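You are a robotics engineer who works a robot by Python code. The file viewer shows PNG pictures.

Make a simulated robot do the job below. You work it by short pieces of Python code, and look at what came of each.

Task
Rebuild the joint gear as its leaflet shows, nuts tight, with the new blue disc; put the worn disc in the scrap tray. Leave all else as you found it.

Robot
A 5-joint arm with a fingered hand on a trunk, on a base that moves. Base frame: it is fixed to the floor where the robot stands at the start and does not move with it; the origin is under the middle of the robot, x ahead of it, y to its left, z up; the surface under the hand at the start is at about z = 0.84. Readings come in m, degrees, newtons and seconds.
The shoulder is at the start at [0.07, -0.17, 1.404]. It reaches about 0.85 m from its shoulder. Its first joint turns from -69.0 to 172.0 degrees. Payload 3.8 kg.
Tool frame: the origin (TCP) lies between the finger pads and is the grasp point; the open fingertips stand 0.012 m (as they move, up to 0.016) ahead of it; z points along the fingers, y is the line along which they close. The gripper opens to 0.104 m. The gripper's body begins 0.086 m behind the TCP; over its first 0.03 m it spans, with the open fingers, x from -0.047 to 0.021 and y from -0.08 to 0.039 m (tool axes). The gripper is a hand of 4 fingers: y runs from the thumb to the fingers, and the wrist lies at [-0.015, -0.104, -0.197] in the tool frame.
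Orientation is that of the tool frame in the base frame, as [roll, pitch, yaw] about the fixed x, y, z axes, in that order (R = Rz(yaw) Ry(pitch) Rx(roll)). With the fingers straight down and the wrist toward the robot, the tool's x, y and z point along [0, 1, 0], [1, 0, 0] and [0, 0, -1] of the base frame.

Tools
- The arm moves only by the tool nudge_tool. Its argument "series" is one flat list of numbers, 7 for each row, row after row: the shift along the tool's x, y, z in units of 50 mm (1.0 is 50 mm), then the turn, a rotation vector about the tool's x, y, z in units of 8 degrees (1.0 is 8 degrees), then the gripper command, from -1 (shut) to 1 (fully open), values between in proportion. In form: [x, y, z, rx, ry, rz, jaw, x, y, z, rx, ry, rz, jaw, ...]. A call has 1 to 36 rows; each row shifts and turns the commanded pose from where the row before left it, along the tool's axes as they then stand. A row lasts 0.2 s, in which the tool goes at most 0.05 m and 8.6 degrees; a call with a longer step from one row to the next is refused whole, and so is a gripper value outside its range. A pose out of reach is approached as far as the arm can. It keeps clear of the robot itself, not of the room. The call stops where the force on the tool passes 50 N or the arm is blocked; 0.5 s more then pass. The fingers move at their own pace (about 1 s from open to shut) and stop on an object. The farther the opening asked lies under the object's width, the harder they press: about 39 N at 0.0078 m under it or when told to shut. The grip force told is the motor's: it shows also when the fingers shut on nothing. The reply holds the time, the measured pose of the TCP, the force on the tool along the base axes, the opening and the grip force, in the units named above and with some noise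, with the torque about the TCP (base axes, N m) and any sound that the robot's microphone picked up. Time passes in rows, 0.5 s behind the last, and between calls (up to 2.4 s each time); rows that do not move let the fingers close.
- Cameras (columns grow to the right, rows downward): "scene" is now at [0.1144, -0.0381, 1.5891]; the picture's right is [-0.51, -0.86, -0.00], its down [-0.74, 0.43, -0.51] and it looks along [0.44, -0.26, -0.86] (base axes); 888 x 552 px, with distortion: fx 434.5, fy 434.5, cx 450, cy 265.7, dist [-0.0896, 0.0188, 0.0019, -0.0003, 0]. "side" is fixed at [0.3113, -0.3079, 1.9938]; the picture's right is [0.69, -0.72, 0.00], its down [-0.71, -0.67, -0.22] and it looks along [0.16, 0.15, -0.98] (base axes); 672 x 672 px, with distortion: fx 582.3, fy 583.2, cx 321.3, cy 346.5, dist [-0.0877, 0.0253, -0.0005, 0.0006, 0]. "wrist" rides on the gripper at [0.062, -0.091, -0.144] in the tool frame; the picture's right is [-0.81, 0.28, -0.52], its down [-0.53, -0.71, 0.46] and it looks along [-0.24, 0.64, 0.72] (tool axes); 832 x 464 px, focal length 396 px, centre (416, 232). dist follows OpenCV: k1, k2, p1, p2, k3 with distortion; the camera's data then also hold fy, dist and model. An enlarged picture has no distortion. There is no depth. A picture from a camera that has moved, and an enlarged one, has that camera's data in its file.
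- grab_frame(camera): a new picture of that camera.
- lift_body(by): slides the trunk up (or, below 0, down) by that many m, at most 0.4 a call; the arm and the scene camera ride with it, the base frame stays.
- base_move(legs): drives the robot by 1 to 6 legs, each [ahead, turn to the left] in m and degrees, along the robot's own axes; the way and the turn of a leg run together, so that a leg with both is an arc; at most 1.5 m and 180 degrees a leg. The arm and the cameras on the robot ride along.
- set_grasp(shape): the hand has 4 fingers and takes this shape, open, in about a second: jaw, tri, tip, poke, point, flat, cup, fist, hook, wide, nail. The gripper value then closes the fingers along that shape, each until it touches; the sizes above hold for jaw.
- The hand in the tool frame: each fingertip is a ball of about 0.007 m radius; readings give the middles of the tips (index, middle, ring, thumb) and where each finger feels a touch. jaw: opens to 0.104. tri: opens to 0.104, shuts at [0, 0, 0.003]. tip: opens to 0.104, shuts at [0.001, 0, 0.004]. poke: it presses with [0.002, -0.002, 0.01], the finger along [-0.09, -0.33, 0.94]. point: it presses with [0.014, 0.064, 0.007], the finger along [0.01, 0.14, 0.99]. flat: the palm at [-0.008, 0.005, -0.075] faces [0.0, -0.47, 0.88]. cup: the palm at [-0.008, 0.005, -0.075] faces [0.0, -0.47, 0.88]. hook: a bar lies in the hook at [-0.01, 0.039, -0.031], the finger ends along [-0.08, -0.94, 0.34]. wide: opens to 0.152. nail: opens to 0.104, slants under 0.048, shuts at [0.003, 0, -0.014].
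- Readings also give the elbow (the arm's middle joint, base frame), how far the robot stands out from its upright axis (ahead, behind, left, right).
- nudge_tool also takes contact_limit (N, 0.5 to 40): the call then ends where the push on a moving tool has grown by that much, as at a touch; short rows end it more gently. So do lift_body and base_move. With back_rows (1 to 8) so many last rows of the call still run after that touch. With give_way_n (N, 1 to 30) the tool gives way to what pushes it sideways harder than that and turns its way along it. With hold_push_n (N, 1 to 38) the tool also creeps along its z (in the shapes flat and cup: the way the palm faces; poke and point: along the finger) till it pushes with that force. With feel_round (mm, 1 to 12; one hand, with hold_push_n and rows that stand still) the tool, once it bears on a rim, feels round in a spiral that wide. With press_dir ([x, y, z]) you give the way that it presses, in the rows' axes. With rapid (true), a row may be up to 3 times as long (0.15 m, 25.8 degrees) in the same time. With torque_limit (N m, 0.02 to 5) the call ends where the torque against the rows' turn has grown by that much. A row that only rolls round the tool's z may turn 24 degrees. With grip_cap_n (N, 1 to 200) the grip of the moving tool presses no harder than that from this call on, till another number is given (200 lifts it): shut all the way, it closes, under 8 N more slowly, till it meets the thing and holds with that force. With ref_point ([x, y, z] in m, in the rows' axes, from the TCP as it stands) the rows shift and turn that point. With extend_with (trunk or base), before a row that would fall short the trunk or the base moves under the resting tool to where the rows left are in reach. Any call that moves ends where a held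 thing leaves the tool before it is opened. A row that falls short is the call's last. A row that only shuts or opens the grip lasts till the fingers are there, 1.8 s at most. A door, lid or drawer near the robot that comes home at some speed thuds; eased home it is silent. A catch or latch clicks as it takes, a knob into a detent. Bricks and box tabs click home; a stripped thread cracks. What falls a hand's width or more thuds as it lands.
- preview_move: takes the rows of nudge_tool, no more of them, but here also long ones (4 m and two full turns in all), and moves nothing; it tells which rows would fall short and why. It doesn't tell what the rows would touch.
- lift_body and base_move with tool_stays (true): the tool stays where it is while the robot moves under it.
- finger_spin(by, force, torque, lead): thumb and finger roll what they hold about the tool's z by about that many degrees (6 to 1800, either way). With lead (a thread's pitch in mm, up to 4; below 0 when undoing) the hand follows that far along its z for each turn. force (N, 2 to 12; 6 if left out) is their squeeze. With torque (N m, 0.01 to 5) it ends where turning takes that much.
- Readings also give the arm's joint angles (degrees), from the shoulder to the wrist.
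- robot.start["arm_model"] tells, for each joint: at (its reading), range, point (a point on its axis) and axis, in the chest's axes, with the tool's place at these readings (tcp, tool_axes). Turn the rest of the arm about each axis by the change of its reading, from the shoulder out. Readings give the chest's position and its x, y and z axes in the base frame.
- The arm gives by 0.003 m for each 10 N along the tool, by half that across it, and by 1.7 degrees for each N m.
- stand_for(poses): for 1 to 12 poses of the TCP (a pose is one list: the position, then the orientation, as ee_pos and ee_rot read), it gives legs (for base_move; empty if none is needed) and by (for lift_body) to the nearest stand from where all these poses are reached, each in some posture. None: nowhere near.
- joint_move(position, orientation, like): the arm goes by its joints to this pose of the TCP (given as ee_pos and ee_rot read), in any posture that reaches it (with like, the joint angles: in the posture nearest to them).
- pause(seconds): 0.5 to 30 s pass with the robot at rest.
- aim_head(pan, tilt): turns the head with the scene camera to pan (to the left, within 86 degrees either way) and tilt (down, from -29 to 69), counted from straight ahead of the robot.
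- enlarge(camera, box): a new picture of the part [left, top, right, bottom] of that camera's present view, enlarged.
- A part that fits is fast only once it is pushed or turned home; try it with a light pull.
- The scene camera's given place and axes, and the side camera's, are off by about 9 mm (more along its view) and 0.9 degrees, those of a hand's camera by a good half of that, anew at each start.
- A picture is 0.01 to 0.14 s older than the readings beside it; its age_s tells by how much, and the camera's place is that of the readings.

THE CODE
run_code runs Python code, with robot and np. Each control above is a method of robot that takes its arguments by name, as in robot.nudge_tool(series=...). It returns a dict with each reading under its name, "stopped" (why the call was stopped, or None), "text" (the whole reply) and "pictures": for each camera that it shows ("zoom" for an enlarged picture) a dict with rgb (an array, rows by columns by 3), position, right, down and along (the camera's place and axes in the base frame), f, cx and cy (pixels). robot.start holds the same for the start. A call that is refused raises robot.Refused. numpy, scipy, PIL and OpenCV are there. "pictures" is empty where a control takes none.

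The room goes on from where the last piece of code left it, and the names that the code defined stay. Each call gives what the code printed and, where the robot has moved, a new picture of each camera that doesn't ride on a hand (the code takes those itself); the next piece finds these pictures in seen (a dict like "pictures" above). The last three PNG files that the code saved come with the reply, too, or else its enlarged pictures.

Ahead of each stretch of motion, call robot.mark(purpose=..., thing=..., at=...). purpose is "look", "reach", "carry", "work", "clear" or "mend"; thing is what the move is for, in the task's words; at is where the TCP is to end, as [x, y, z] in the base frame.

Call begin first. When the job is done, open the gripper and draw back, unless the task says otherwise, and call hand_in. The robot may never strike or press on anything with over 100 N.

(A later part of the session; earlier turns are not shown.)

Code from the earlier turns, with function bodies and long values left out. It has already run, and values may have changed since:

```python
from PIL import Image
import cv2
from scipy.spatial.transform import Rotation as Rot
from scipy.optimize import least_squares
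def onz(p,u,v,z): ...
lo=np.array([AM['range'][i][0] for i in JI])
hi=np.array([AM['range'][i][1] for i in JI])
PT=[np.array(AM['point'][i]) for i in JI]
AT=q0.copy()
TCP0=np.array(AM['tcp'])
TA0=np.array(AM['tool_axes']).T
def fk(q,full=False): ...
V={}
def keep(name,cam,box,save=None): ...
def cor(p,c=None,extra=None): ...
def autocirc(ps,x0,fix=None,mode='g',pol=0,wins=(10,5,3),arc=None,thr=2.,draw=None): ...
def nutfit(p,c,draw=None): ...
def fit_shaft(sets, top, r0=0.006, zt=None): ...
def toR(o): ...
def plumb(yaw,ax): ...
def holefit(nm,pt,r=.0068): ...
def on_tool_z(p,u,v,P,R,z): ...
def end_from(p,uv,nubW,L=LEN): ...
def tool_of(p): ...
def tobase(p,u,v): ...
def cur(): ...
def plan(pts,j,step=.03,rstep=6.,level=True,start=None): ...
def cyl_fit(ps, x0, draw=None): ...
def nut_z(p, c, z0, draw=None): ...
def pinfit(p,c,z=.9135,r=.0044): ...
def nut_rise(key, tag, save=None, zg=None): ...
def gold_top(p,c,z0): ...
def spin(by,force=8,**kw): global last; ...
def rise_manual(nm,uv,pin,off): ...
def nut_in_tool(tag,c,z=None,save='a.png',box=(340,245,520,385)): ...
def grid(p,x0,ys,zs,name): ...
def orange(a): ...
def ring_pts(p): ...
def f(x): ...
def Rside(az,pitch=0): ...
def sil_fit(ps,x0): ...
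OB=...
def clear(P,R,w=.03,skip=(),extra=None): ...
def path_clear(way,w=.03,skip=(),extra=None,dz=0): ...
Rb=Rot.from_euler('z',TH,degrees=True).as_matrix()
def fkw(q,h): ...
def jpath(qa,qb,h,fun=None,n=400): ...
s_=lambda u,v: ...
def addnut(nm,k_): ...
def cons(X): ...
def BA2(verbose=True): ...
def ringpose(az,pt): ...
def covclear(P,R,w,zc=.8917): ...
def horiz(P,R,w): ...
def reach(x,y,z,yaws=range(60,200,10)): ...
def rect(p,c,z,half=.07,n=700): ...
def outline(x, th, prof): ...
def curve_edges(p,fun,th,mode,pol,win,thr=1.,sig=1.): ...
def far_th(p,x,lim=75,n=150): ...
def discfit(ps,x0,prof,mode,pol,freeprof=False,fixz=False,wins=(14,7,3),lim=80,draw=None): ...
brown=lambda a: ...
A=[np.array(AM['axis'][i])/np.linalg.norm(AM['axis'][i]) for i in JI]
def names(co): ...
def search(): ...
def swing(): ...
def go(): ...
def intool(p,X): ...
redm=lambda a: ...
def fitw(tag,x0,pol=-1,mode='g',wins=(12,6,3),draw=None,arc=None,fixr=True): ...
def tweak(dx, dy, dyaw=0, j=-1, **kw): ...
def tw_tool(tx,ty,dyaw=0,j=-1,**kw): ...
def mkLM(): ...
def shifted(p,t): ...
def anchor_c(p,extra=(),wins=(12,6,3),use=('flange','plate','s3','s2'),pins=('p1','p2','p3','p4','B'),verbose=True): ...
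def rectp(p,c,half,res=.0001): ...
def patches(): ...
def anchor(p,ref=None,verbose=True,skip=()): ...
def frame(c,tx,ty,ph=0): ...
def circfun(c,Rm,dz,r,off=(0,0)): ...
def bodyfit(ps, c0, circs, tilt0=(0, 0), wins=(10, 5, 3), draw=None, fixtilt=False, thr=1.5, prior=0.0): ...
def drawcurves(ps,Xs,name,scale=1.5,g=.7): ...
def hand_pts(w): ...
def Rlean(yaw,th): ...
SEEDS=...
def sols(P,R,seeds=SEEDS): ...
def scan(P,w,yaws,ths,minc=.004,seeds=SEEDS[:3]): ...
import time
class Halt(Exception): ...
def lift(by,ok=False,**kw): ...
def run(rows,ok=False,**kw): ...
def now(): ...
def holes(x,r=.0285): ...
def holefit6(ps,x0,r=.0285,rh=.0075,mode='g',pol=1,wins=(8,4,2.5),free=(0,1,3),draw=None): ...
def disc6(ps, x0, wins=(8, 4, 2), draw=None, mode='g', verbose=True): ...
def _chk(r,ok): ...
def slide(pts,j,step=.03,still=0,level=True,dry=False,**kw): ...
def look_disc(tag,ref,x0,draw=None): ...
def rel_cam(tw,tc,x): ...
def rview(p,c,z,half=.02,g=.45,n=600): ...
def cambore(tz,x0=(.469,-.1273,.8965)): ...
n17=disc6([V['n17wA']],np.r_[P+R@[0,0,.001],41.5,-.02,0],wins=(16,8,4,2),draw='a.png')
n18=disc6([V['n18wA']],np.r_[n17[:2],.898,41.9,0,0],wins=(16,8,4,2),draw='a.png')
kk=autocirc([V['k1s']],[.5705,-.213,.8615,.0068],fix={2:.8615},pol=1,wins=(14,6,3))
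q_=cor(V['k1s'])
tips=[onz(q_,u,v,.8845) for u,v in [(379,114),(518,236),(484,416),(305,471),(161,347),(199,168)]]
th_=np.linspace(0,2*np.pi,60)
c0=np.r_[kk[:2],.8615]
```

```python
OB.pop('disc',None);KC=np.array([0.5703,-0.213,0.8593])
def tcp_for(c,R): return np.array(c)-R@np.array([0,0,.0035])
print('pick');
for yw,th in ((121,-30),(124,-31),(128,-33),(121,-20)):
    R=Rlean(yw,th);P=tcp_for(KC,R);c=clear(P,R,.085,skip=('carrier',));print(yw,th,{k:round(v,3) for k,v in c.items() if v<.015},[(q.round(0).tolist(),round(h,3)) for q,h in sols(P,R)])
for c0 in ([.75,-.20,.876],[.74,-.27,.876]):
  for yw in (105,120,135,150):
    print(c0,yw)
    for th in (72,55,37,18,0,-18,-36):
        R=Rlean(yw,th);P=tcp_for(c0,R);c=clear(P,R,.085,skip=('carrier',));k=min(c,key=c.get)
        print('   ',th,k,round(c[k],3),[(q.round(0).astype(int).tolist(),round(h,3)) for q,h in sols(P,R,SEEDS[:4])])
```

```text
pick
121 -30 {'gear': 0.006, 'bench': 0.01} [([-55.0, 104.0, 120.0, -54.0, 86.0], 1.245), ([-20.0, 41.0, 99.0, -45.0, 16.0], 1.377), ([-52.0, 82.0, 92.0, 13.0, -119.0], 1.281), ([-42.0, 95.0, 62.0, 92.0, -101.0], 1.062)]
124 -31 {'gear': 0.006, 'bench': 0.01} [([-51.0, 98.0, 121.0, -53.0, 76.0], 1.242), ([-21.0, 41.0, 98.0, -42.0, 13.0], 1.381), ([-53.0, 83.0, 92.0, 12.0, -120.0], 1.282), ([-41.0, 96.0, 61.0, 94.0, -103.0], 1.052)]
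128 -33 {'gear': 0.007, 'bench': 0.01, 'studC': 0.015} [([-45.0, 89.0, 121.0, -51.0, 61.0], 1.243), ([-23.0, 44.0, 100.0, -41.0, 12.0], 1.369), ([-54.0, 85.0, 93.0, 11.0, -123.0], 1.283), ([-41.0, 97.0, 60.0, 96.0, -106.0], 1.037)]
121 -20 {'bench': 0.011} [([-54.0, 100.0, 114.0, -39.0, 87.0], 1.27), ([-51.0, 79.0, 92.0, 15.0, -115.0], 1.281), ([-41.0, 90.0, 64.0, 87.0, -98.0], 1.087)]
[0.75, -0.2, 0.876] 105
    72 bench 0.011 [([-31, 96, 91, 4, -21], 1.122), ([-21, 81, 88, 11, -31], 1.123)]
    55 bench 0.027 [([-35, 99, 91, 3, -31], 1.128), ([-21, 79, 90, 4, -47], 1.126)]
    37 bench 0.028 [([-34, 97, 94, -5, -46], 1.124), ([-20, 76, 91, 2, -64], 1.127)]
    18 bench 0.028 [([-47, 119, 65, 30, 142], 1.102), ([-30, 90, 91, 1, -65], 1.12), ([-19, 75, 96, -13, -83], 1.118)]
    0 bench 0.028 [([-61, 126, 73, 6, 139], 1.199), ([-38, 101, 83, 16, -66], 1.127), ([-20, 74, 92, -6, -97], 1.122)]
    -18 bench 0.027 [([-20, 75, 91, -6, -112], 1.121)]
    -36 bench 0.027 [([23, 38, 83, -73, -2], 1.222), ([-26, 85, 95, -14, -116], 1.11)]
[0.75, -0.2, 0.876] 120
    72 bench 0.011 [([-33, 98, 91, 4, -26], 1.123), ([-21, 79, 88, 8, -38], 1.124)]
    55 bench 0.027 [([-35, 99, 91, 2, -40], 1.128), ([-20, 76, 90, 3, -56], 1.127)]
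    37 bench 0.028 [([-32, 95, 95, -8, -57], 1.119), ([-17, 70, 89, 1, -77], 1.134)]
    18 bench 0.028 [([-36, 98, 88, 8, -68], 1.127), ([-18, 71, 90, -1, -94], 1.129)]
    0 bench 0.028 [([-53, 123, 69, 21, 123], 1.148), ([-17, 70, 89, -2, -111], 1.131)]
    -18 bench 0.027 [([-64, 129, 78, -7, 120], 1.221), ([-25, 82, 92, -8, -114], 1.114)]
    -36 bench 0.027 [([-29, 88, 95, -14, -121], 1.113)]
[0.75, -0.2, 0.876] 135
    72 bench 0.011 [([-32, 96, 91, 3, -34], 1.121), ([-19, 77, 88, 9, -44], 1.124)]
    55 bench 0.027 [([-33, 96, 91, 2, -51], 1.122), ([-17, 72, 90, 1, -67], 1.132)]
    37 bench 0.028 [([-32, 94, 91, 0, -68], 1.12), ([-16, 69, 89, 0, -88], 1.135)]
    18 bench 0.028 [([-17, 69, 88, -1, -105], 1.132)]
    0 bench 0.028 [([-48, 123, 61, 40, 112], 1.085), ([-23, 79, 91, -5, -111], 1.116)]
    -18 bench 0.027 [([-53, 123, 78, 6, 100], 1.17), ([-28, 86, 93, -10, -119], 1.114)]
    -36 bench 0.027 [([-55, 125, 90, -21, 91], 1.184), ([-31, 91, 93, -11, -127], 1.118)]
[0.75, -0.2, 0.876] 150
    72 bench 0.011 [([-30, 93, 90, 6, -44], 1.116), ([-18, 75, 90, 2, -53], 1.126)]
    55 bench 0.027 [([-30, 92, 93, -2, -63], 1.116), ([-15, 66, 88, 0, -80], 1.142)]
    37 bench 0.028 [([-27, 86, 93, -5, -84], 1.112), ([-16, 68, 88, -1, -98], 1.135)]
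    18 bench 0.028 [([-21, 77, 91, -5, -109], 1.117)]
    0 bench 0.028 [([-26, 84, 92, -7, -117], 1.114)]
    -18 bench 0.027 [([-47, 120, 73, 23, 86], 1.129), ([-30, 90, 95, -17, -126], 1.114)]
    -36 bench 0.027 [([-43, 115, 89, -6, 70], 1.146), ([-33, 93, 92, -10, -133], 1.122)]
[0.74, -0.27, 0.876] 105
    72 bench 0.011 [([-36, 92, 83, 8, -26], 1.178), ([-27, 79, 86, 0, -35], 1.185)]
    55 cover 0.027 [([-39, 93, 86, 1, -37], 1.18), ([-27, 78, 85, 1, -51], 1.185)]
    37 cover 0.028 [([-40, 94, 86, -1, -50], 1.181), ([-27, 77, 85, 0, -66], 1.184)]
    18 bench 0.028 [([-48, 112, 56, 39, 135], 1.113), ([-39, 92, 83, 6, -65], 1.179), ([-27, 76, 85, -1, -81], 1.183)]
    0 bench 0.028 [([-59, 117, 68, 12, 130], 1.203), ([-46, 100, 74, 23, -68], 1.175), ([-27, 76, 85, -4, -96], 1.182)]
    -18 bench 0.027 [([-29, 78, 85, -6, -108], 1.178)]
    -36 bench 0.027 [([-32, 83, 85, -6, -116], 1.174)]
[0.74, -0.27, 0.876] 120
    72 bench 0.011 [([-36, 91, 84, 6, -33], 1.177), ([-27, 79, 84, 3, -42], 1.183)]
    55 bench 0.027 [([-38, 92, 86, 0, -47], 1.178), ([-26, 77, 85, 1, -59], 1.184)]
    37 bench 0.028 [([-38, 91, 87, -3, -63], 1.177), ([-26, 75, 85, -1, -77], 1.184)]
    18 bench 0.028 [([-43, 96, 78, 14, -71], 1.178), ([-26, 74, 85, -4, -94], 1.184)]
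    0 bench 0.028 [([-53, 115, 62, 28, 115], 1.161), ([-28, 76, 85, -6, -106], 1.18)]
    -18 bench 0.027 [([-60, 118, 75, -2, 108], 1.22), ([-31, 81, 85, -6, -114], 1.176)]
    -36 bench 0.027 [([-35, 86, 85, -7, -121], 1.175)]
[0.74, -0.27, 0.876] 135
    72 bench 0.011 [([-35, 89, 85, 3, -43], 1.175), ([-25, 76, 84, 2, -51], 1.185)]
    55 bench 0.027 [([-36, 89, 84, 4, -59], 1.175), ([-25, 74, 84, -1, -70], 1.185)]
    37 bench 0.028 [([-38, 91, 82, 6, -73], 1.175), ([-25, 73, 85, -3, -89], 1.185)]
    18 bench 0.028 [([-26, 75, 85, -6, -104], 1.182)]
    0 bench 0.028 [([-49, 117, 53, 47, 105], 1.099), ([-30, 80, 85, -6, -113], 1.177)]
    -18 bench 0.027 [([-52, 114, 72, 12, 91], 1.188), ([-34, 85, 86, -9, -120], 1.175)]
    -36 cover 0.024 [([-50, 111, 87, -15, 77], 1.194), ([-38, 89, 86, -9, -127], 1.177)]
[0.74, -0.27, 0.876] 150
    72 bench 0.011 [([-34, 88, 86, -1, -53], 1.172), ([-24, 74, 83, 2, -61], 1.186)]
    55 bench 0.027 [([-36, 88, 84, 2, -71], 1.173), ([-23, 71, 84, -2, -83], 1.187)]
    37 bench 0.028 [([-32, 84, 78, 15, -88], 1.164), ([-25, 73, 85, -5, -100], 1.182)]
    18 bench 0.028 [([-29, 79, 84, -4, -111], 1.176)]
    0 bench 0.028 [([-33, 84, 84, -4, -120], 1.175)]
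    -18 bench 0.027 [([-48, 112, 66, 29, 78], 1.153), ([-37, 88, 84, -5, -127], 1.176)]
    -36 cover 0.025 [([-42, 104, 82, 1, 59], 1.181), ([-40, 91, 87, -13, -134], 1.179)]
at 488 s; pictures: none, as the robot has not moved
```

```python
def ik2(P,R,q,h=1.25):
    def f(x):
        p,r=fkw(x[:5],x[5]);return np.r_[(p-P)*1000,300*Rot.from_matrix(r@R.T).as_rotvec()]
    s=least_squares(f,np.r_[np.clip(q,lo+.01,hi-.01),min(h,1.486)],bounds=(np.r_[lo,0.55],np.r_[hi,1.487]),x_scale=[1,1,1,1,1,.005],max_nfev=60)
    return s.x[:5],float(s.x[5]),float(np.linalg.norm(s.fun))
SEEDS=[np.array(s,float) for s in ([-53,100,105,-15,100],[-50,110,70,30,140],[-53,80,90,10,0],[-55,70,85,5,-100],[-45,70,88,65,-62],[-26,37,110,-60,40],[-10,80,50,60,-50],[20,40,80,-70,0])]
def sols(P,R,seeds=SEEDS):
    out=[]
    for s in seeds:
        q,h,e=ik2(np.array(P),R,s)
        if e<.3 and not any(np.abs(q-o[0]).max()<2 for o in out): out.append((q,h))
    return out
def table(c0,yaws,ths,w=.085):
  for yw in yaws:
    print(c0,yw)
    for th in ths:
        R=Rlean(yw,th);P=tcp_for(c0,R);c=clear(P,R,w,skip=('carrier',));k=min(c,key=c.get)
        print('   ',th,k,round(c[k],3),[(q.round(0).astype(int).tolist(),round(h,3)) for q,h in sols(P,R)])
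table(KC,(121,128),(-32,))
table([.74,-.27,.876],(60,75,90,105,120,135),(72,55,37,0,-36,-55,-72))
```

```text
[ 0.5703 -0.213   0.8593] 121
    -32 gear 0.003 [([-55, 106, 121, -57, 86], 1.24), ([-22, 46, 106, -51, 19], 1.34)]
[ 0.5703 -0.213   0.8593] 128
    -32 gear 0.008 [([-46, 90, 120, -50, 63], 1.246), ([-20, 40, 94, -36, 8], 1.399)]
[0.74, -0.27, 0.876] 60
    72 cover -0.033 [([-10, 61, 60, 21, 141], 1.213)]
    55 cover 0.006 [([-26, 80, 76, 3, 153], 1.178)]
    37 bench 0.028 [([-45, 100, 80, -7, 166], 1.188)]
    0 bench 0.028 []
    -36 bench 0.027 []
    -55 bench 0.027 []
    -72 bench -0.004 []
[0.74, -0.27, 0.876] 75
    72 cover -0.029 [([-16, 79, 60, 37, 156], 1.087), ([-10, 122, 36, 62, -161], 0.65)]
    55 cover 0.011 [([-27, 89, 66, 26, 155], 1.116), ([-26, 129, 16, 77, -165], 0.662)]
    37 cover 0.024 [([-41, 100, 71, 14, 155], 1.156)]
    0 bench 0.028 []
    -36 bench 0.027 []
    -55 bench 0.027 []
    -72 bench -0.004 []
[0.74, -0.27, 0.876] 90
    72 cover 0.007 []
    55 cover 0.018 [([-24, 104, 49, 57, 164], 0.947)]
    37 cover 0.023 [([-38, 104, 58, 38, 150], 1.086)]
    0 bench 0.028 []
    -36 bench 0.027 [([24, 45, 81, -82, 7], 1.186)]
    -55 bench 0.027 []
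    -72 nutA -0.019 []
[0.74, -0.27, 0.876] 105
    72 bench 0.011 []
    55 cover 0.027 []
    37 cover 0.028 []
    0 bench 0.028 [([-59, 117, 68, 12, 130], 1.203)]
    -36 bench 0.027 [([15, 39, 66, -50, 3], 1.337)]
    -55 bench 0.027 []
    -72 studA -0.004 []
[0.74, -0.27, 0.876] 120
    72 bench 0.011 []
    55 bench 0.027 []
    37 bench 0.028 []
    0 bench 0.028 [([-53, 115, 62, 28, 115], 1.161)]
    -36 bench 0.027 []
    -55 cover 0.026 [([5, 52, 93, -59, -5], 1.192)]
    -72 studA -0.013 [([15, 63, 108, -77, -17], 0.997)]
[0.74, -0.27, 0.876] 135
    72 bench 0.011 []
    55 bench 0.027 []
    37 bench 0.028 []
    0 bench 0.028 [([-49, 117, 53, 47, 105], 1.099)]
    -36 cover 0.024 [([-50, 111, 87, -15, 77], 1.194)]
    -55 cover 0.01 [([-40, 105, 99, -39, 56], 1.14), ([-2, 47, 79, -29, -11], 1.297)]
    -72 bench -0.004 []
at 488 s; pictures: none, as the robot has not moved
```

```python
def fkv(Q):
    n=len(Q);R=np.tile(np.eye(3),(n,1,1));t=np.zeros((n,3));pts=[]
    for k in range(5):
        pts.append(R@PT[k]+t);Ri=Rot.from_rotvec(np.radians(Q[:,k]-AT[k])[:,None]*A[k]).as_matrix()
        t=t+np.einsum('nij,nj->ni',R,PT[k]-Ri@PT[k]);R=R@Ri
    return (R@TCP0+t)@Rb.T,Rb@(R@TA0),[p@Rb.T for p in pts]
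def clearv(P,R,H,skip=()):
    W=P[:,None,:]+np.einsum('nij,mj->nmi',R,H[:,:3]);best=np.full(len(P),9.);who=np.zeros(len(P),int);keys=list(OB)
    for i,(k,o) in enumerate(OB.items()):
        if k in skip: continue
        if o[0]=='c': d=np.maximum(np.linalg.norm(W[...,:2]-o[1],axis=2)-o[2],0);zt=o[3]
        else:
            t=np.radians(o[2]);l=(W[...,:2]-o[1])@np.array([[np.cos(t),-np.sin(t)],[np.sin(t),np.cos(t)]]);d=np.linalg.norm(np.maximum(np.abs(l)-o[3],0),axis=2);zt=o[4]
        c=(np.hypot(d,np.maximum(W[...,2]-zt,0))-H[:,3]).min(1);m=c<best;best[m]=c[m];who[m]=i
    return best,[keys[i] for i in who]
def free_xy(C,r=.055,skip=('bench','carrier')):
    P=np.c_[C[:,:2],np.full(len(C),.84)];c,_=clearv(P,np.tile(np.eye(3),(len(C),1,1)),np.array([[0,0,0,r]]),skip)
    t=np.radians(9.9);l=(C[:,:2]-[.57,-.15])@np.array([np.cos(t),np.sin(t)])
    return (c>0)&(np.abs(l)<.305-.075)&(C[:,1]>-.55)&(C[:,1]<.05)
rng=np.random.default_rng(0);QS=rng.uniform(lo+2,hi-2,(3000000,5))
PS,RS,JS=fkv(QS);m=(PS[:,0]>.3)&(PS[:,0]<.85)&(PS[:,1]>-.55)&(PS[:,1]<.05)&(RS[:,2,2]<-.15)&(PS[:,2]>.876-1.48)&(PS[:,2]<.876-.9)
QS,PS,RS=QS[m],PS[m],RS[m];JS=[j[m] for j in JS];print(len(QS))
CS=PS+RS[:,:,2]*.0035;m=free_xy(CS);QS,PS,RS,CS=QS[m],PS[m],RS[m],CS[m];JS=[j[m] for j in JS];print(len(QS))
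HS=.876-CS[:,2];PW=PS+np.c_[0*HS,0*HS,HS];cl,who=clearv(PW,RS,hand_pts(.075),('carrier',))
ok=cl>.008;print(ok.sum())
for th1 in (-31,0,20):
    at=np.array([-np.sin(np.radians(th1)),0,np.cos(np.radians(th1))]);psi=np.degrees(np.arccos((RS@at)[:,2]))
    print('th1',th1)
    for i in np.where(ok)[0][np.argsort(psi[ok])][:10]: print('  ',round(psi[i],1),QS[i].round(0),PW[i].round(3),'h',HS[i].round(2),'y_z',RS[i,2,1].round(2),'zaz',np.degrees(np.arctan2(RS[i,1,2],RS[i,0,2])).round(0),who[i],cl[i].round(3))
hz=ok&(np.abs(RS[:,2,1])<.08);thS=np.degrees(np.arctan2(RS[:,2,0],-RS[:,2,2]))
fig=np.full((700,700,3),255,np.uint8)
for i in np.where(hz)[0][np.argsort(np.abs(thS[hz]))]:
    c=cv2.applyColorMap(np.uint8([[np.clip((thS[i]+80)/160*255,0,255)]]),cv2.COLORMAP_JET)[0,0][::-1]
    cv2.circle(fig,(int((.1-PW[i,1])*1000),int((.95-PW[i,0])*1000)),4,tuple(int(v) for v in c),-1)
for k_,o in OB.items():
    if o[0]=='c': cv2.circle(fig,(int((.1-o[1][1])*1000),int((.95-o[1][0])*1000)),int(o[2]*1000),(0,0,0),1)
Image.fromarray(fig).save('a.png')
```

```text
270338
74808
22936
th1 -31
   71.2 [-39.  -0.  87.  38.  76.] [0.311 0.03  0.877] h 1.38 y_z 0.14 zaz 66.0 bench 0.01
   71.8 [-56.   8. 129.  15.  78.] [0.309 0.026 0.877] h 1.21 y_z 0.19 zaz 72.0 bench 0.009
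   73.6 [-56. -20. 136.   2.  66.] [0.337 0.037 0.877] h 1.19 y_z 0.08 zaz 53.0 bench 0.01
   73.6 [-40.  13.  99.  20.  90.] [0.365 0.004 0.877] h 1.35 y_z 0.01 zaz 74.0 bench 0.009
   73.8 [-53.  -9. 141.  -2.  66.] [0.349 0.045 0.877] h 1.15 y_z 0.22 zaz 59.0 bench 0.009
   74.8 [-31.   7.  63.  52.  79.] [ 0.319 -0.026  0.877] h 1.46 y_z 0.17 zaz 70.0 bench 0.014
   74.9 [-52.  31. 114.  24.  93.] [ 0.324 -0.019  0.877] h 1.27 y_z 0.14 zaz 90.0 bench 0.01
   74.9 [-32.   9.  82.  32.  82.] [0.38  0.011 0.877] h 1.41 y_z 0.13 zaz 71.0 bench 0.01
   75.3 [-41.  13.  97.  21.  91.] [ 0.353 -0.008  0.877] h 1.37 y_z -0.02 zaz 75.0 bench 0.009
   75.4 [-56. -10. 126.  24.  57.] [0.312 0.03  0.877] h 1.21 y_z 0.4 zaz 55.0 bench 0.01
th1 0
   98.7 [ 37.  54.  38. -29. -60.] [ 0.843 -0.479  0.877] h 1.12 y_z -0.39 zaz -66.0 bench 0.009
   98.8 [-37.  26.  53.  66. -68.] [ 0.361 -0.242  0.877] h 1.46 y_z -0.09 zaz 5.0 rack 0.02
   98.9 [-64. -11. 139.  18. -77.] [ 0.329 -0.051  0.877] h 1.17 y_z 0.28 zaz -16.0 bench 0.013
   99.0 [ -46.  -20.  134.  -17. -116.] [0.381 0.008 0.877] h 1.25 y_z -0.35 zaz -16.0 bench 0.011
   99.1 [ -42.  -14.  114.    5. -103.] [0.378 0.022 0.877] h 1.32 y_z -0.17 zaz -14.0 bench 0.009
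   99.1 [ -36.   -5.   92.   14. -107.] [0.365 0.003 0.877] h 1.43 y_z -0.37 zaz -8.0 bench 0.01
   99.1 [ 31.  41.  95. -70. -67.] [ 0.801 -0.173  0.877] h 1.02 y_z -0.41 zaz -46.0 bench 0.009
   99.2 [-46. -18. 116.  18. -90.] [0.365 0.01  0.877] h 1.28 y_z 0.15 zaz -19.0 bench 0.018
   99.3 [-57.   2. 130.  13. -79.] [ 0.346 -0.033  0.877] h 1.24 y_z 0.1 zaz -5.0 bench 0.02
   99.3 [ -45.  -11.  122.   -2. -105.] [0.374 0.004 0.877] h 1.3 y_z -0.25 zaz -13.0 bench 0.015
th1 20
   78.9 [-37.  26.  53.  66. -68.] [ 0.361 -0.242  0.877] h 1.46 y_z -0.09 zaz 5.0 rack 0.02
   79.4 [ -42.  -14.  114.    5. -103.] [0.378 0.022 0.877] h 1.32 y_z -0.17 zaz -14.0 bench 0.009
   79.4 [-57.   2. 130.  13. -79.] [ 0.346 -0.033  0.877] h 1.24 y_z 0.1 zaz -5.0 bench 0.02
   79.4 [-46. -18. 116.  18. -90.] [0.365 0.01  0.877] h 1.28 y_z 0.15 zaz -19.0 bench 0.018
   79.7 [-64. -11. 139.  18. -77.] [ 0.329 -0.051  0.877] h 1.17 y_z 0.28 zaz -16.0 bench 0.013
   79.7 [-55.   0. 142.  -8. -88.] [ 0.366 -0.024  0.877] h 1.2 y_z -0.08 zaz -7.0 bench 0.022
   79.7 [-45. -15. 110.  25. -87.] [0.354 0.009 0.877] h 1.31 y_z 0.17 zaz -17.0 bench 0.018
   79.7 [-47.  -3. 101.  25. -91.] [ 0.326 -0.038  0.877] h 1.38 y_z -0.11 zaz -9.0 bench 0.022
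   79.8 [ -43.  -11.  116.    3. -102.] [0.376 0.011 0.877] h 1.32 y_z -0.2 zaz -13.0 bench 0.013
   79.9 [ -45.  -11.  122.   -2. -105.] [0.374 0.004 0.877] h 1.3 y_z -0.25 zaz -13.0 bench 0.015
at 488 s; pictures: a.png
```

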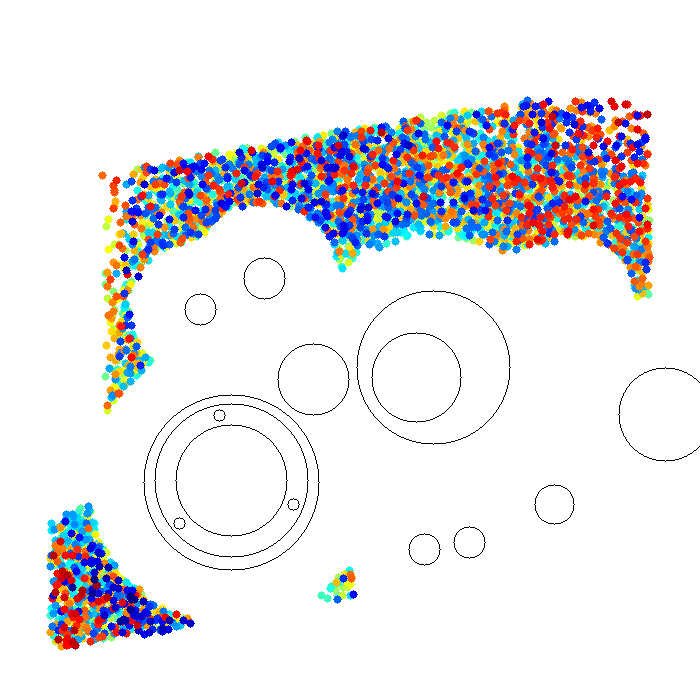

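```python
def fam(c0,yw,ths=(74,66,55,45,35,20,0,-20,-36,-55),seeds=SEEDS[:3]+[np.array([-40,13,99,20,90.]),np.array([-10,61,60,21,141.])],w=.08):
    out=[]
    for th in ths:
        R=Rlean(yw,th);P=tcp_for(c0,R);c=clear(P,R,w,skip=('carrier',));k=min(c,key=c.get)
        if c[k]<.005: out.append(f'{th}:x{k[:4]}');continue
        S=[s for s in sols(P,R,seeds) if s[1]>.95]
        out.append(f'{th}:'+('/'.join(f'{h:.2f},{q[4]:.0f}' for q,h in S) if S else '-'))
    return ' '.join(out)
t0=time.time()
for c0 in ([.36,-.01,.876],[.40,.02,.876],[.76,-.12,.876],[.78,-.20,.876],[.78,-.30,.876],[.74,-.42,.876],[.76,-.5,.876]):
    print(c0)
    for yw in (30,45,60,75,90,105): print('  ',yw,fam(c0,yw))
print(time.time()-t0)
```

```text
[0.36, -0.01, 0.876]
   30 74:- 66:- 55:- 45:- 35:- 20:- 0:- -20:- -36:- -55:xleaf
   45 74:- 66:- 55:- 45:- 35:- 20:- 0:- -20:- -36:- -55:-
   60 74:- 66:- 55:- 45:- 35:- 20:- 0:- -20:- -36:- -55:-
   75 74:1.37,91 66:1.39,86 55:1.44,77 45:- 35:- 20:- 0:- -20:- -36:- -55:-
   90 74:xplat 66:1.28,99 55:1.29,93 45:1.28,89 35:- 20:1.29,52 0:- -20:- -36:- -55:-
   105 74:xplat 66:xgear 55:xgear 45:1.25,100 35:- 20:- 0:- -20:- -36:- -55:-
[0.4, 0.02, 0.876]
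   30 74:- 66:- 55:- 45:- 35:- 20:- 0:- -20:- -36:xleaf -55:xleaf
   45 74:- 66:- 55:- 45:- 35:- 20:- 0:- -20:- -36:- -55:xleaf
   60 74:- 66:- 55:- 45:- 35:- 20:- 0:- -20:- -36:- -55:-
   75 74:xplat 66:1.34,88 55:1.37,79 45:- 35:- 20:- 0:- -20:- -36:- -55:-
   90 74:xstud 66:xstud 55:xstud 45:xstud 35:- 20:1.35,45 0:- -20:- -36:- -55:-
   105 74:xstud 66:xstud 55:xstud 45:xstud 35:xstud 20:- 0:- -20:- -36:- -55:-
[0.76, -0.12, 0.876]
   30 74:xstud 66:xstud 55:xstud 45:1.15,107 35:1.15,96 20:- 0:- -20:xleaf -36:xleaf -55:-
   45 74:xgear 66:xgear 55:1.28,110 45:1.35,98 35:1.36,89 20:1.31,77 0:- -20:xleaf -36:xleaf -55:xleaf
   60 74:xcove 66:xcove 55:- 45:- 35:- 20:- 0:- -20:xleaf -36:xleaf -55:xleaf
   75 74:xcove 66:xcove 55:- 45:- 35:- 20:- 0:1.41,36 -20:- -36:xleaf -55:xleaf
   90 74:xcove 66:xcove 55:- 45:0.96,171 35:1.04,166 20:1.13,164 0:- -20:- -36:xleaf -55:xleaf
   105 74:xcove 66:- 55:- 45:- 35:- 20:1.05,153 0:1.20,150 -20:1.40,2 -36:- -55:xleaf
[0.78, -0.2, 0.876]
   30 74:xcove 66:1.10,143 55:1.20,126 45:1.26,113 35:1.30,101 20:1.27,86 0:- -20:- -36:- -55:-
   45 74:xcove 66:xcove 55:- 45:- 35:- 20:1.42,70 0:- -20:- -36:- -55:-
   60 74:xcove 66:xcove 55:- 45:- 35:- 20:- 0:1.36,46 -20:- -36:- -55:-
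   75 74:xcove 66:xcove 55:1.01,170 45:1.05,169 35:1.10,169 20:- 0:- -20:- -36:- -55:-
   90 74:xcove 66:xcove 55:- 45:- 35:1.00,163 20:1.11,158 0:- -20:1.33,12 -36:- -55:-
   105 74:- 66:- 55:- 45:- 35:- 20:0.99,150 0:1.17,142 -20:- -36:1.19,-7 -55:-
[0.78, -0.3, 0.876]
   30 74:xcove 66:xcove 55:1.27,130 45:1.38,108 35:1.41,88 20:1.39,81 0:- -20:- -36:- -55:-
   45 74:xcove 66:xcove 55:1.13,171 45:- 35:- 20:- 0:1.33,53 -20:- -36:- -55:-
   60 74:xcove 66:xcove 55:1.10,165 45:1.12,169 35:- 20:- 0:- -20:- -36:- -55:-
   75 74:xpad 66:- 55:0.98,169 45:1.03,165 35:1.08,162 20:1.15,163 0:- -20:1.30,19 -36:- -55:-
   90 74:- 66:- 55:- 45:- 35:- 20:1.07,151 0:- -20:- -36:1.17,1 -55:-
   105 74:- 66:- 55:- 45:- 35:- 20:- 0:1.14,132 -20:- -36:1.36,-5 -55:-
[0.74, -0.42, 0.876]
   30 74:xcove 66:xcove 55:1.32,132 45:- 35:- 20:- 0:1.32,58 -20:- -36:- -55:-
   45 74:xtray 66:xtray 55:1.21,153 45:1.20,163 35:- 20:- 0:- -20:- -36:- -55:-
   60 74:xtray 66:xtray 55:1.12,157 45:1.14,158 35:1.16,160 20:1.20,166 0:- -20:1.32,27 -36:- -55:-
   75 74:xtray 66:xtray 55:- 45:- 35:1.06,156 20:1.14,151 0:- -20:- -36:1.25,15 -55:-
   90 74:xtray 66:xtray 55:- 45:- 35:- 20:- 0:1.18,135 -20:- -36:1.36,6 -55:xcove
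   105 74:- 66:- 55:- 45:- 35:- 20:- 0:1.12,121 -20:- -36:- -55:xcove
[0.76, -0.5, 0.876]
   30 74:xtray 66:xtray 55:1.15,171 45:- 35:- 20:- 0:- -20:- -36:- -55:-
   45 74:xtray 66:xtray 55:1.07,170 45:- 35:- 20:- 0:1.13,18 -20:- -36:- -55:-
   60 74:xtray 66:xtray 55:- 45:- 35:- 20:- 0:1.04,-5 -20:- -36:- -55:-
   75 74:xtray 66:xtray 55:- 45:- 35:- 20:- 0:- -20:- -36:1.20,-0 -55:-
   90 74:- 66:- 55:- 45:- 35:- 20:- 0:- -20:- -36:- -55:xcove
   105 74:- 66:- 55:- 45:- 35:- 20:- 0:- -20:1.11,113 -36:- -55:xcove
93.62644696235657
at 488 s; pictures: none, as the robot has not moved
```

```python
t0=time.time()
for yw in (30,45,60,75,90): print('KC',yw,fam(KC,yw,ths=(20,30,40,50,60),seeds=[np.array(s,float) for s in ([-40,60,80,0,110],[-45,100,80,-7,166],[-30,30,70,30,80])],w=.084))
hz=ok&(np.abs(RS[:,2,1])<.1)&(thS<-58)&(PW[:,0]>.6)
yawS=np.degrees(np.arctan2(RS[:,1,1],RS[:,0,1]))+90
idx=np.where(hz)[0];idx=idx[np.argsort(thS[idx])][:25]
for i in idx: print(round(thS[i]),'yaw',round(yawS[i]),PW[i].round(2),QS[i].round(0),HS[i].round(2),who[i],cl[i].round(3))
print(time.time()-t0)
```

```text
KC 30 20:xcove 30:xcove 40:xcove 50:xcove 60:xring
KC 45 20:xcove 30:xcove 40:xcove 50:xcove 60:xcove
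KC 60 20:xcove 30:xcove 40:xcove 50:xcove 60:xcove
KC 75 20:xcove 30:xcove 40:xcove 50:xcove 60:xcove
KC 90 20:xcove 30:xcove 40:xcove 50:xcove 60:xcove
-69 yaw 133 [ 0.78 -0.26  0.88] [  8.  54.  91. -50. -23.] 1.14 bench 0.013
-69 yaw 118 [ 0.8  -0.31  0.88] [ 26.  55.  86. -64. -29.] 1.03 bench 0.009
-68 yaw 207 [ 0.68 -0.03  0.88] [-11. 107. 104.  20.  20.] 0.94 bench 0.01
-68 yaw 144 [ 0.81 -0.24  0.88] [ 24.  34.  34.   6. -45.] 1.35 bench 0.011
-68 yaw 138 [ 0.79 -0.11  0.88] [ 43.  34.  99. -80. -54.] 0.96 nutA 0.01
-67 yaw 146 [ 0.78 -0.23  0.88] [ 28.  30.  16.  19. -51.] 1.41 cover 0.009
-67 yaw 212 [ 0.67 -0.04  0.88] [-15. 104. 101.  28.  12.] 0.99 bench 0.015
-67 yaw 129 [ 0.74 -0.27  0.88] [ -3.  66. 103. -56.  -2.] 1.11 bench 0.01
-67 yaw 135 [ 0.82 -0.26  0.88] [-59. 128.  83. -39.  74.] 1.11 brg 0.017
-67 yaw 153 [ 0.74 -0.06  0.88] [ 12.  29. 100. -48. -49.] 1.19 plate 0.01
-67 yaw 150 [ 0.78 -0.16  0.88] [ 27.  26.  22.  19. -52.] 1.41 bench 0.011
-67 yaw 165 [ 0.76 -0.16  0.88] [-22. 103. 104. -21.  26.] 1.03 bench 0.017
-66 yaw 144 [ 0.79 -0.2   0.88] [  9.  44.  83. -29. -28.] 1.21 bench 0.009
-66 yaw 151 [ 0.75 -0.21  0.88] [-27. 100. 105. -35.  30.] 1.07 cover 0.016
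-66 yaw 101 [ 0.75 -0.36  0.88] [ 34.  62.  90. -86. -25.] 0.94 cover 0.012
-66 yaw 147 [ 0.75 -0.22  0.88] [ 30.  28.   5.  31. -50.] 1.44 bench 0.015
-66 yaw 147 [ 0.77 -0.2   0.88] [  1.  50.  89. -28. -19.] 1.2 bench 0.009
-65 yaw 137 [ 0.74 -0.26  0.88] [-18.  84. 105. -46.  22.] 1.09 bench 0.011
-65 yaw 155 [ 0.73 -0.03  0.88] [ 11.  27. 102. -46. -46.] 1.18 leaflet 0.009
-65 yaw 177 [ 0.76 -0.09  0.88] [-20. 117. 102.  -6.  37.] 0.96 bench 0.022
-65 yaw 140 [ 0.78 -0.12  0.88] [ 23.  36.  98. -62. -42.] 1.11 nutA 0.016
-65 yaw 143 [ 0.7  -0.06  0.88] [ 38.  29. 120. -96. -55.] 0.96 plate 0.012
-65 yaw 146 [ 0.77 -0.04  0.88] [ 28.  29. 105. -65. -44.] 1.05 bench 0.01
-65 yaw 130 [ 0.8  -0.26  0.88] [ 15.  48.  82. -47. -26.] 1.16 brg 0.019
-65 yaw 110 [ 0.84 -0.38  0.88] [ 50.  55.  68. -65. -40.] 0.93 bench 0.015
0.037713050842285156
at 488 s; pictures: none, as the robot has not moved
```

```python
def arm_clear(q,h):
    p,r,pts=fk(q,True);pts=[Rb@x+[0,0,h] for x in pts]
    S=[np.r_[pts[1]+(pts[2]-pts[1])*t,.075] for t in np.linspace(.3,1,6)]+[np.r_[pts[2]+(pts[3]-pts[2])*t,.07-.015*t] for t in np.linspace(0,1,7)]
    c,w=clearv(np.zeros((1,3)),np.eye(3)[None],np.array(S),('carrier',));return round(float(c[0]),3),w[0]
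def search():
    res=[]
    for x in (.75,.77,.79):
      for y in (-.24,-.21,-.18,-.15):
        for yw in (18,24,30,36):
            c0=[x,y,.876];R=Rlean(yw,68);P=tcp_for(c0,R);c=clear(P,R,.08,skip=('carrier',));k=min(c,key=c.get)
            if c[k]<.006: continue
            q,h,e=ik2(P,R,np.array([-5,50,60,20,140.]),1.1)
            if e>.3: continue
            ac=arm_clear(q,h);fa=[];qq,hh=q,h
            for th in (55,42,30,20,12):
                R2=Rlean(yw,th);qq,hh,e=ik2(tcp_for(c0,R2),R2,qq,hh)
                if e>.3: break
                fa.append((th,round(hh,2)))
            res.append((round(c[k],3),k,x,y,yw,q.round(0).tolist(),round(h,3),ac,fa,qq.round(0).tolist()))
    for r in sorted(res,reverse=True): print(r)
t0=time.time();search();print(time.time()-t0)
```

```text
(0.008, 'gear', 0.79, -0.21, 24, [6.0, 61.0, 99.0, -60.0, 142.0], 1.058, (-0.037, 'nutB'), [(55, 1.16), (42, 1.23), (30, 1.24), (20, 1.17)], [41.0, 41.0, 69.0, -94.0, 76.0])
0.1936173439025879
at 488 s; pictures: none, as the robot has not moved
```

```python
def armv(J,H):
    best=np.full(len(H),9.);off=np.c_[0*H,0*H,H];I=np.tile(np.eye(3),(len(H),1,1))
    for a,b,t,r in [(1,2,t,.075) for t in (.5,.75,1)]+[(2,3,t,.07-.015*t) for t in (.2,.4,.6,.8,1)]:
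        c,_=clearv(J[a]+(J[b]-J[a])*t+off,I,np.array([[0,0,0,r]]),('carrier',));best=np.minimum(best,c)
    return best
ac=armv(JS,HS);ok2=ok&(ac>.012);print(ok2.sum())
hz=ok2&(np.abs(RS[:,2,1])<.12)
def show(m,key,n=14):
    idx=np.where(m)[0];idx=idx[np.argsort(key[idx])][:n]
    for i in idx: print('  th',round(thS[i]),'yaw',round(yawS[i]),'yz',RS[i,2,1].round(2),PW[i,:2].round(2),QS[i].round(0),HS[i].round(2),who[i],cl[i].round(3),ac[i].round(3))
print('far +');show(hz&(PW[:,0]>.6),-thS)
print('far -');show(hz&(PW[:,0]>.6),thS)
print('near +');show(hz&(PW[:,0]<.6),-thS)
print('near -');show(hz&(PW[:,0]<.6),thS)
```

```text
18697
far +
  th 70 yaw 59 yz -0.02 [ 0.78 -0.08] [ -21.  117.   98.  -18. -161.] 0.91 bench 0.013 0.014
  th 66 yaw 30 yz -0.1 [ 0.79 -0.19] [ -52.  121.   96.  -47. -135.] 1.09 bench 0.014 0.025
  th 66 yaw 46 yz -0.04 [ 0.77 -0.14] [ 27.  28.  16.  22. 103.] 1.4 gear 0.012 0.017
  th 66 yaw 46 yz -0.1 [ 0.76 -0.13] [ 12.  31.  50.  -0. 114.] 1.37 gear 0.011 0.014
  th 65 yaw 13 yz -0.06 [ 0.85 -0.53] [ -60.  109.   34.    1. -133.] 1.0 bench 0.016 0.019
  th 64 yaw 42 yz 0.01 [ 0.8  -0.15] [ -37.  117.   97.  -37. -156.] 1.01 cover 0.018 0.023
  th 64 yaw 12 yz -0.02 [ 0.79 -0.52] [ 16.  58.  26.  -3. 136.] 1.22 cover 0.01 0.015
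  th 64 yaw 72 yz -0.11 [ 0.77 -0.08] [ -23.  118.   86.    8. -165.] 0.91 cover 0.013 0.018
  th 63 yaw 89 yz 0.05 [ 0.68 -0.03] [-17. 101. 104.   4. 166.] 0.98 cover 0.01 0.015
  th 62 yaw 18 yz -0.05 [ 0.77 -0.49] [  9.  56.  29.   1. 138.] 1.27 cover 0.015 0.016
  th 62 yaw 113 yz -0.1 [ 0.6  -0.01] [-19. 107.  99.  32. 166.] 0.98 bench 0.018 0.026
  th 62 yaw 33 yz -0.11 [ 0.8  -0.18] [ -55.  124.   92.  -40. -134.] 1.11 bench 0.017 0.038
  th 62 yaw 21 yz 0.08 [ 0.84 -0.49] [ -43.  103.   49.   -8. -160.] 1.01 cover 0.01 0.015
  th 62 yaw 43 yz -0.11 [ 0.75 -0.18] [  7.  36.  54.  -6. 118.] 1.36 cover 0.011 0.022
far -
  th -68 yaw 207 yz -0.03 [ 0.68 -0.03] [-11. 107. 104.  20.  20.] 0.94 bench 0.01 0.027
  th -68 yaw 144 yz -0.03 [ 0.81 -0.24] [ 24.  34.  34.   6. -45.] 1.35 bench 0.011 0.026
  th -67 yaw 146 yz -0.08 [ 0.78 -0.23] [ 28.  30.  16.  19. -51.] 1.41 cover 0.009 0.033
  th -67 yaw 212 yz -0.06 [ 0.67 -0.04] [-15. 104. 101.  28.  12.] 0.99 bench 0.015 0.033
  th -67 yaw 129 yz -0.0 [ 0.74 -0.27] [ -3.  66. 103. -56.  -2.] 1.11 bench 0.01 0.016
  th -67 yaw 135 yz -0.1 [ 0.82 -0.26] [-59. 128.  83. -39.  74.] 1.11 brg 0.017 0.049
  th -67 yaw 150 yz 0.0 [ 0.78 -0.16] [ 27.  26.  22.  19. -52.] 1.41 bench 0.011 0.016
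  th -67 yaw 143 yz -0.11 [ 0.76 -0.21] [-39. 116. 104. -43.  50.] 1.07 bench 0.021 0.027
  th -67 yaw 165 yz -0.07 [ 0.76 -0.16] [-22. 103. 104. -21.  26.] 1.03 bench 0.017 0.034
  th -66 yaw 151 yz -0.09 [ 0.75 -0.21] [-27. 100. 105. -35.  30.] 1.07 cover 0.016 0.032
  th -66 yaw 157 yz -0.12 [ 0.74 -0.05] [-44. 142. 112. -46.  71.] 1.04 plate 0.009 0.017
  th -66 yaw 121 yz -0.12 [ 0.83 -0.54] [-62. 114.  32.   6.  72.] 1.01 pad 0.017 0.043
  th -66 yaw 147 yz -0.01 [ 0.75 -0.22] [ 30.  28.   5.  31. -50.] 1.44 bench 0.015 0.027
  th -65 yaw 137 yz 0.04 [ 0.74 -0.26] [-18.  84. 105. -46.  22.] 1.09 bench 0.011 0.025
near +
  th 75 yaw 54 yz 0.08 [0.34 0.04] [-56. -20. 136.   2.  66.] 1.19 bench 0.01 0.069
  th 75 yaw 74 yz 0.01 [0.36 0.  ] [-40.  13.  99.  20.  90.] 1.35 bench 0.009 0.031
  th 74 yaw 74 yz -0.02 [ 0.35 -0.01] [-41.  13.  97.  21.  91.] 1.37 bench 0.009 0.045
  th 73 yaw 79 yz -0.04 [0.37 0.03] [-45.  20. 127.  -6.  96.] 1.25 bench 0.01 0.033
  th 72 yaw 55 yz 0.08 [0.31 0.04] [-56. -20. 126.  10.  65.] 1.25 bench 0.013 0.095
  th 72 yaw 76 yz -0.08 [0.36 0.02] [-46.  16. 119.   1.  94.] 1.29 bench 0.009 0.046
  th 72 yaw 78 yz 0.06 [0.39 0.05] [-41.  18. 127.  -7.  89.] 1.24 bench 0.013 0.022
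  th 72 yaw 58 yz 0.06 [0.32 0.03] [-60. -15. 140.  -1.  68.] 1.19 bench 0.013 0.088
  th 71 yaw 73 yz -0.11 [0.33 0.02] [-51.  11. 127.  -4.  91.] 1.27 bench 0.009 0.067
  th 71 yaw 102 yz 0.03 [0.36 0.04] [-46.  52. 137.  -5. 111.] 1.17 bench 0.013 0.03
  th 70 yaw 58 yz -0.05 [0.3  0.02] [-60. -14. 136.  -2.  73.] 1.23 bench 0.012 0.105
  th 70 yaw 73 yz -0.06 [0.35 0.02] [-44.  10. 112.   5.  88.] 1.33 bench 0.012 0.056
  th 69 yaw 102 yz 0.1 [ 0.32 -0.02] [-55.  43. 119.  20.  96.] 1.26 bench 0.016 0.03
  th 69 yaw 68 yz 0.04 [0.31 0.03] [-58.  -2. 134.  -1.  74.] 1.23 bench 0.015 0.088
near -
  th -81 yaw 186 yz -0.09 [ 0.36 -0.24] [-37.  26.  53.  66. -68.] 1.46 rack 0.02 0.092
  th -81 yaw 174 yz 0.1 [ 0.35 -0.03] [-57.   2. 130.  13. -79.] 1.24 bench 0.02 0.077
  th -80 yaw 173 yz -0.08 [ 0.37 -0.02] [-55.   0. 142.  -8. -88.] 1.2 bench 0.022 0.072
  th -80 yaw 172 yz -0.11 [ 0.33 -0.04] [-47.  -3. 101.  25. -91.] 1.38 bench 0.022 0.106
  th -80 yaw 168 yz -0.02 [ 0.35 -0.03] [-58.  -6. 140.  -1. -88.] 1.2 bench 0.025 0.084
  th -79 yaw 162 yz -0.04 [0.37 0.01] [-47. -18. 124.   4. -97.] 1.27 bench 0.018 0.068
  th -79 yaw 172 yz -0.04 [ 0.35 -0.03] [-56.  -1. 134.   1. -85.] 1.24 bench 0.025 0.082
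  th -79 yaw 182 yz 0.11 [ 0.35 -0.05] [-55.  13. 120.  20. -71.] 1.28 bench 0.023 0.073
  th -77 yaw 170 yz -0.04 [0.36 0.03] [-31.  -8.  81.  29. -91.] 1.45 bench 0.021 0.074
  th -77 yaw 168 yz -0.11 [ 0.33 -0.04] [-57.  -8. 126.   7. -92.] 1.29 bench 0.021 0.112
  th -77 yaw 167 yz 0.05 [0.36 0.01] [-42.  -9. 102.  21. -86.] 1.37 bench 0.025 0.076
  th -76 yaw 159 yz 0.02 [ 0.33 -0.02] [-54. -18. 122.  12. -91.] 1.29 bench 0.027 0.104
  th -76 yaw 174 yz 0.04 [ 0.35 -0.03] [-55.   4. 130.   6. -78.] 1.26 bench 0.026 0.083
  th -76 yaw 168 yz -0.05 [ 0.34 -0.03] [-55.  -7. 127.   4. -88.] 1.28 bench 0.024 0.098
at 488 s; pictures: none, as the robot has not moved
```

```python
def search():
    for x,y in ((.32,.0),(.32,.04),(.34,.02),(.34,.05),(.36,.04),(.38,.06)):
        for yw in (80,88,96,104):
            c0=[x,y,.876];R=Rlean(yw,72);P=tcp_for(c0,R);c=clear(P,R,.08,skip=('carrier',));k=min(c,key=c.get)
            if c[k]<.006: print(x,y,yw,'x',k);continue
            q,h,e=ik2(P,R,np.array([-50,30,120,10,95.]),1.25)
            if e>.3: print(x,y,yw,'-');continue
            fa=[];qq,hh=q,h
            for th in (62,52,44,36,28,20,10,0):
                R2=Rlean(yw,th);q2,h2,e=ik2(tcp_for(c0,R2),R2,qq,hh)
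                if e>.3: fa.append(f'{th}:-');continue
                qq,hh=q2,h2;fa.append(f'{th}:{hh:.2f}')
            print(x,y,yw,k,round(c[k],3),q.round(0),round(h,3),arm_clear(q,h),' '.join(fa),qq.round(0))
t0=time.time();search();print(time.time()-t0)
pc=robot.grab_frame(camera='side')['pictures']['side'];pc=dict(pc);pc['cam']='side'
print([onz(cor(pc),u,v,.84).round(3) for u,v in [(10,272),(160,375),(265,447),(540,632),(118,296),(250,297),(298,229),(90,203)]])
```

```text
0.32 0.0 80 bench 0.011 [-52.  18. 117.  12.  90.] 1.297 (0.061, 'bench') 62:1.31 52:1.33 44:1.38 36:- 28:- 20:- 10:- 0:- [-48.  10. 119. -16.  66.]
0.32 0.0 88 bench 0.011 [-54.  29. 123.  10.  96.] 1.263 (0.046, 'bench') 62:1.28 52:1.28 44:1.27 36:- 28:1.38 20:- 10:- 0:- [-44.   8. 126. -37.  49.]
0.32 0.0 96 bench 0.011 [-55.  39. 125.  11. 101.] 1.243 (0.035, 'bench') 62:1.26 52:1.26 44:1.25 36:- 28:- 20:- 10:- 0:- [-54.  41. 144. -30.  86.]
0.32 0.0 104 bench 0.011 [-55.  48. 125.  14. 105.] 1.228 (0.028, 'bench') 62:1.24 52:1.25 44:1.24 36:- 28:- 20:- 10:- 0:- [-55.  54. 143. -26.  93.]
0.32 0.04 80 bench 0.011 [-56.  17. 142.  -9.  89.] 1.185 (0.056, 'bench') 62:- 52:- 44:- 36:- 28:- 20:- 10:- 0:- [-56.  17. 142.  -9.  89.]
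0.32 0.04 88 bench 0.011 [-55.  28. 140.  -7.  95.] 1.185 (0.043, 'bench') 62:- 52:- 44:- 36:- 28:- 20:- 10:- 0:- [-55.  28. 140.  -7.  95.]
0.32 0.04 96 bench 0.011 [-53.  40. 139.  -4. 102.] 1.181 (0.032, 'bench') 62:- 52:- 44:- 36:- 28:- 20:- 10:- 0:- [-53.  40. 139.  -4. 102.]
0.32 0.04 104 bench 0.011 [-52.  50. 138.  -0. 108.] 1.175 (0.028, 'bench') 62:1.18 52:- 44:- 36:- 28:- 20:- 10:- 0:- [-52.  53. 143. -14. 104.]
0.34 0.02 80 bench 0.011 [-50.  19. 124.   4.  91.] 1.265 (0.046, 'bench') 62:1.28 52:1.28 44:1.31 36:- 28:- 20:- 10:- 0:- [-46.  11. 133. -32.  67.]
0.34 0.02 88 bench 0.011 [-51.  30. 128.   2.  98.] 1.236 (0.035, 'bench') 62:1.24 52:1.23 44:- 36:- 28:- 20:- 10:- 0:- [-50.  32. 143. -29.  88.]
0.34 0.02 96 bench 0.011 [-51.  41. 129.   4. 104.] 1.219 (0.029, 'bench') 62:1.23 52:1.22 44:- 36:- 28:- 20:- 10:- 0:- [-51.  46. 143. -26.  96.]
0.34 0.02 104 bench 0.011 [-51.  51. 129.   7. 109.] 1.204 (0.028, 'bench') 62:1.21 52:1.21 44:- 36:- 28:- 20:- 10:- 0:- [-51.  58. 141. -20. 102.]
0.34 0.05 80 bench 0.011 [-51.  18. 144. -16.  91.] 1.171 (0.043, 'bench') 62:- 52:- 44:- 36:- 28:- 20:- 10:- 0:- [-51.  18. 144. -16.  91.]
0.34 0.05 88 bench 0.011 [-50.  31. 143. -13.  99.] 1.17 (0.033, 'bench') 62:- 52:- 44:- 36:- 28:- 20:- 10:- 0:- [-50.  31. 143. -13.  99.]
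0.34 0.05 96 bench 0.011 [-49.  43. 141.  -9. 106.] 1.166 (0.028, 'bench') 62:- 52:- 44:- 36:- 28:- 20:- 10:- 0:- [-49.  43. 141.  -9. 106.]
0.34 0.05 104 bench 0.011 [-48.  53. 139.  -4. 113.] 1.159 (0.028, 'bench') 62:- 52:- 44:- 36:- 28:- 20:- 10:- 0:- [-48.  53. 139.  -4. 113.]
0.36 0.04 80 bench 0.011 [-48.  20. 132.  -7.  93.] 1.225 (0.035, 'bench') 62:1.22 52:- 44:- 36:- 28:- 20:- 10:- 0:- [-47.  20. 139. -23.  87.]
0.36 0.04 88 bench 0.011 [-48.  33. 135.  -8. 101.] 1.201 (0.029, 'bench') 62:1.20 52:- 44:- 36:- 28:- 20:- 10:- 0:- [-47.  36. 143. -24.  98.]
0.36 0.04 96 bench 0.011 [-47.  44. 135.  -5. 108.] 1.187 (0.028, 'bench') 62:1.19 52:- 44:- 36:- 28:- 20:- 10:- 0:- [-47.  49. 141. -19. 106.]
0.36 0.04 104 studB 0.006 [-46.  55. 134.   0. 115.] 1.175 (0.028, 'bench') 62:1.18 52:- 44:- 36:- 28:- 20:- 10:- 0:- [-46.  59. 139. -13. 112.]
0.38 0.06 80 bench 0.011 [-43.  23. 143. -22.  96.] 1.166 (0.029, 'bench') 62:- 52:- 44:- 36:- 28:- 20:- 10:- 0:- [-43.  23. 143. -22.  96.]
0.38 0.06 88 bench 0.011 [-42.  37. 143. -21. 107.] 1.151 (0.028, 'bench') 62:- 52:- 44:- 36:- 28:- 20:- 10:- 0:- [-42.  37. 143. -21. 107.]
0.38 0.06 96 bench 0.011 [-41.  49. 141. -15. 115.] 1.144 (0.028, 'bench') 62:- 52:- 44:- 36:- 28:- 20:- 10:- 0:- [-41.  49. 141. -15. 115.]
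0.38 0.06 104 x studB
15.880624532699585
[array([0.165, 0.47 , 0.84 ]), array([0.239, 0.069, 0.84 ]), array([ 0.284, -0.185,  0.84 ]), array([ 0.389, -0.801,  0.84 ]), array([0.292, 0.256, 0.84 ]), array([0.48 , 0.053, 0.84 ]), array([0.657, 0.086, 0.84 ]), array([0.391, 0.463, 0.84 ])]
at 488 s; pictures: none, as the robot has not moved
```

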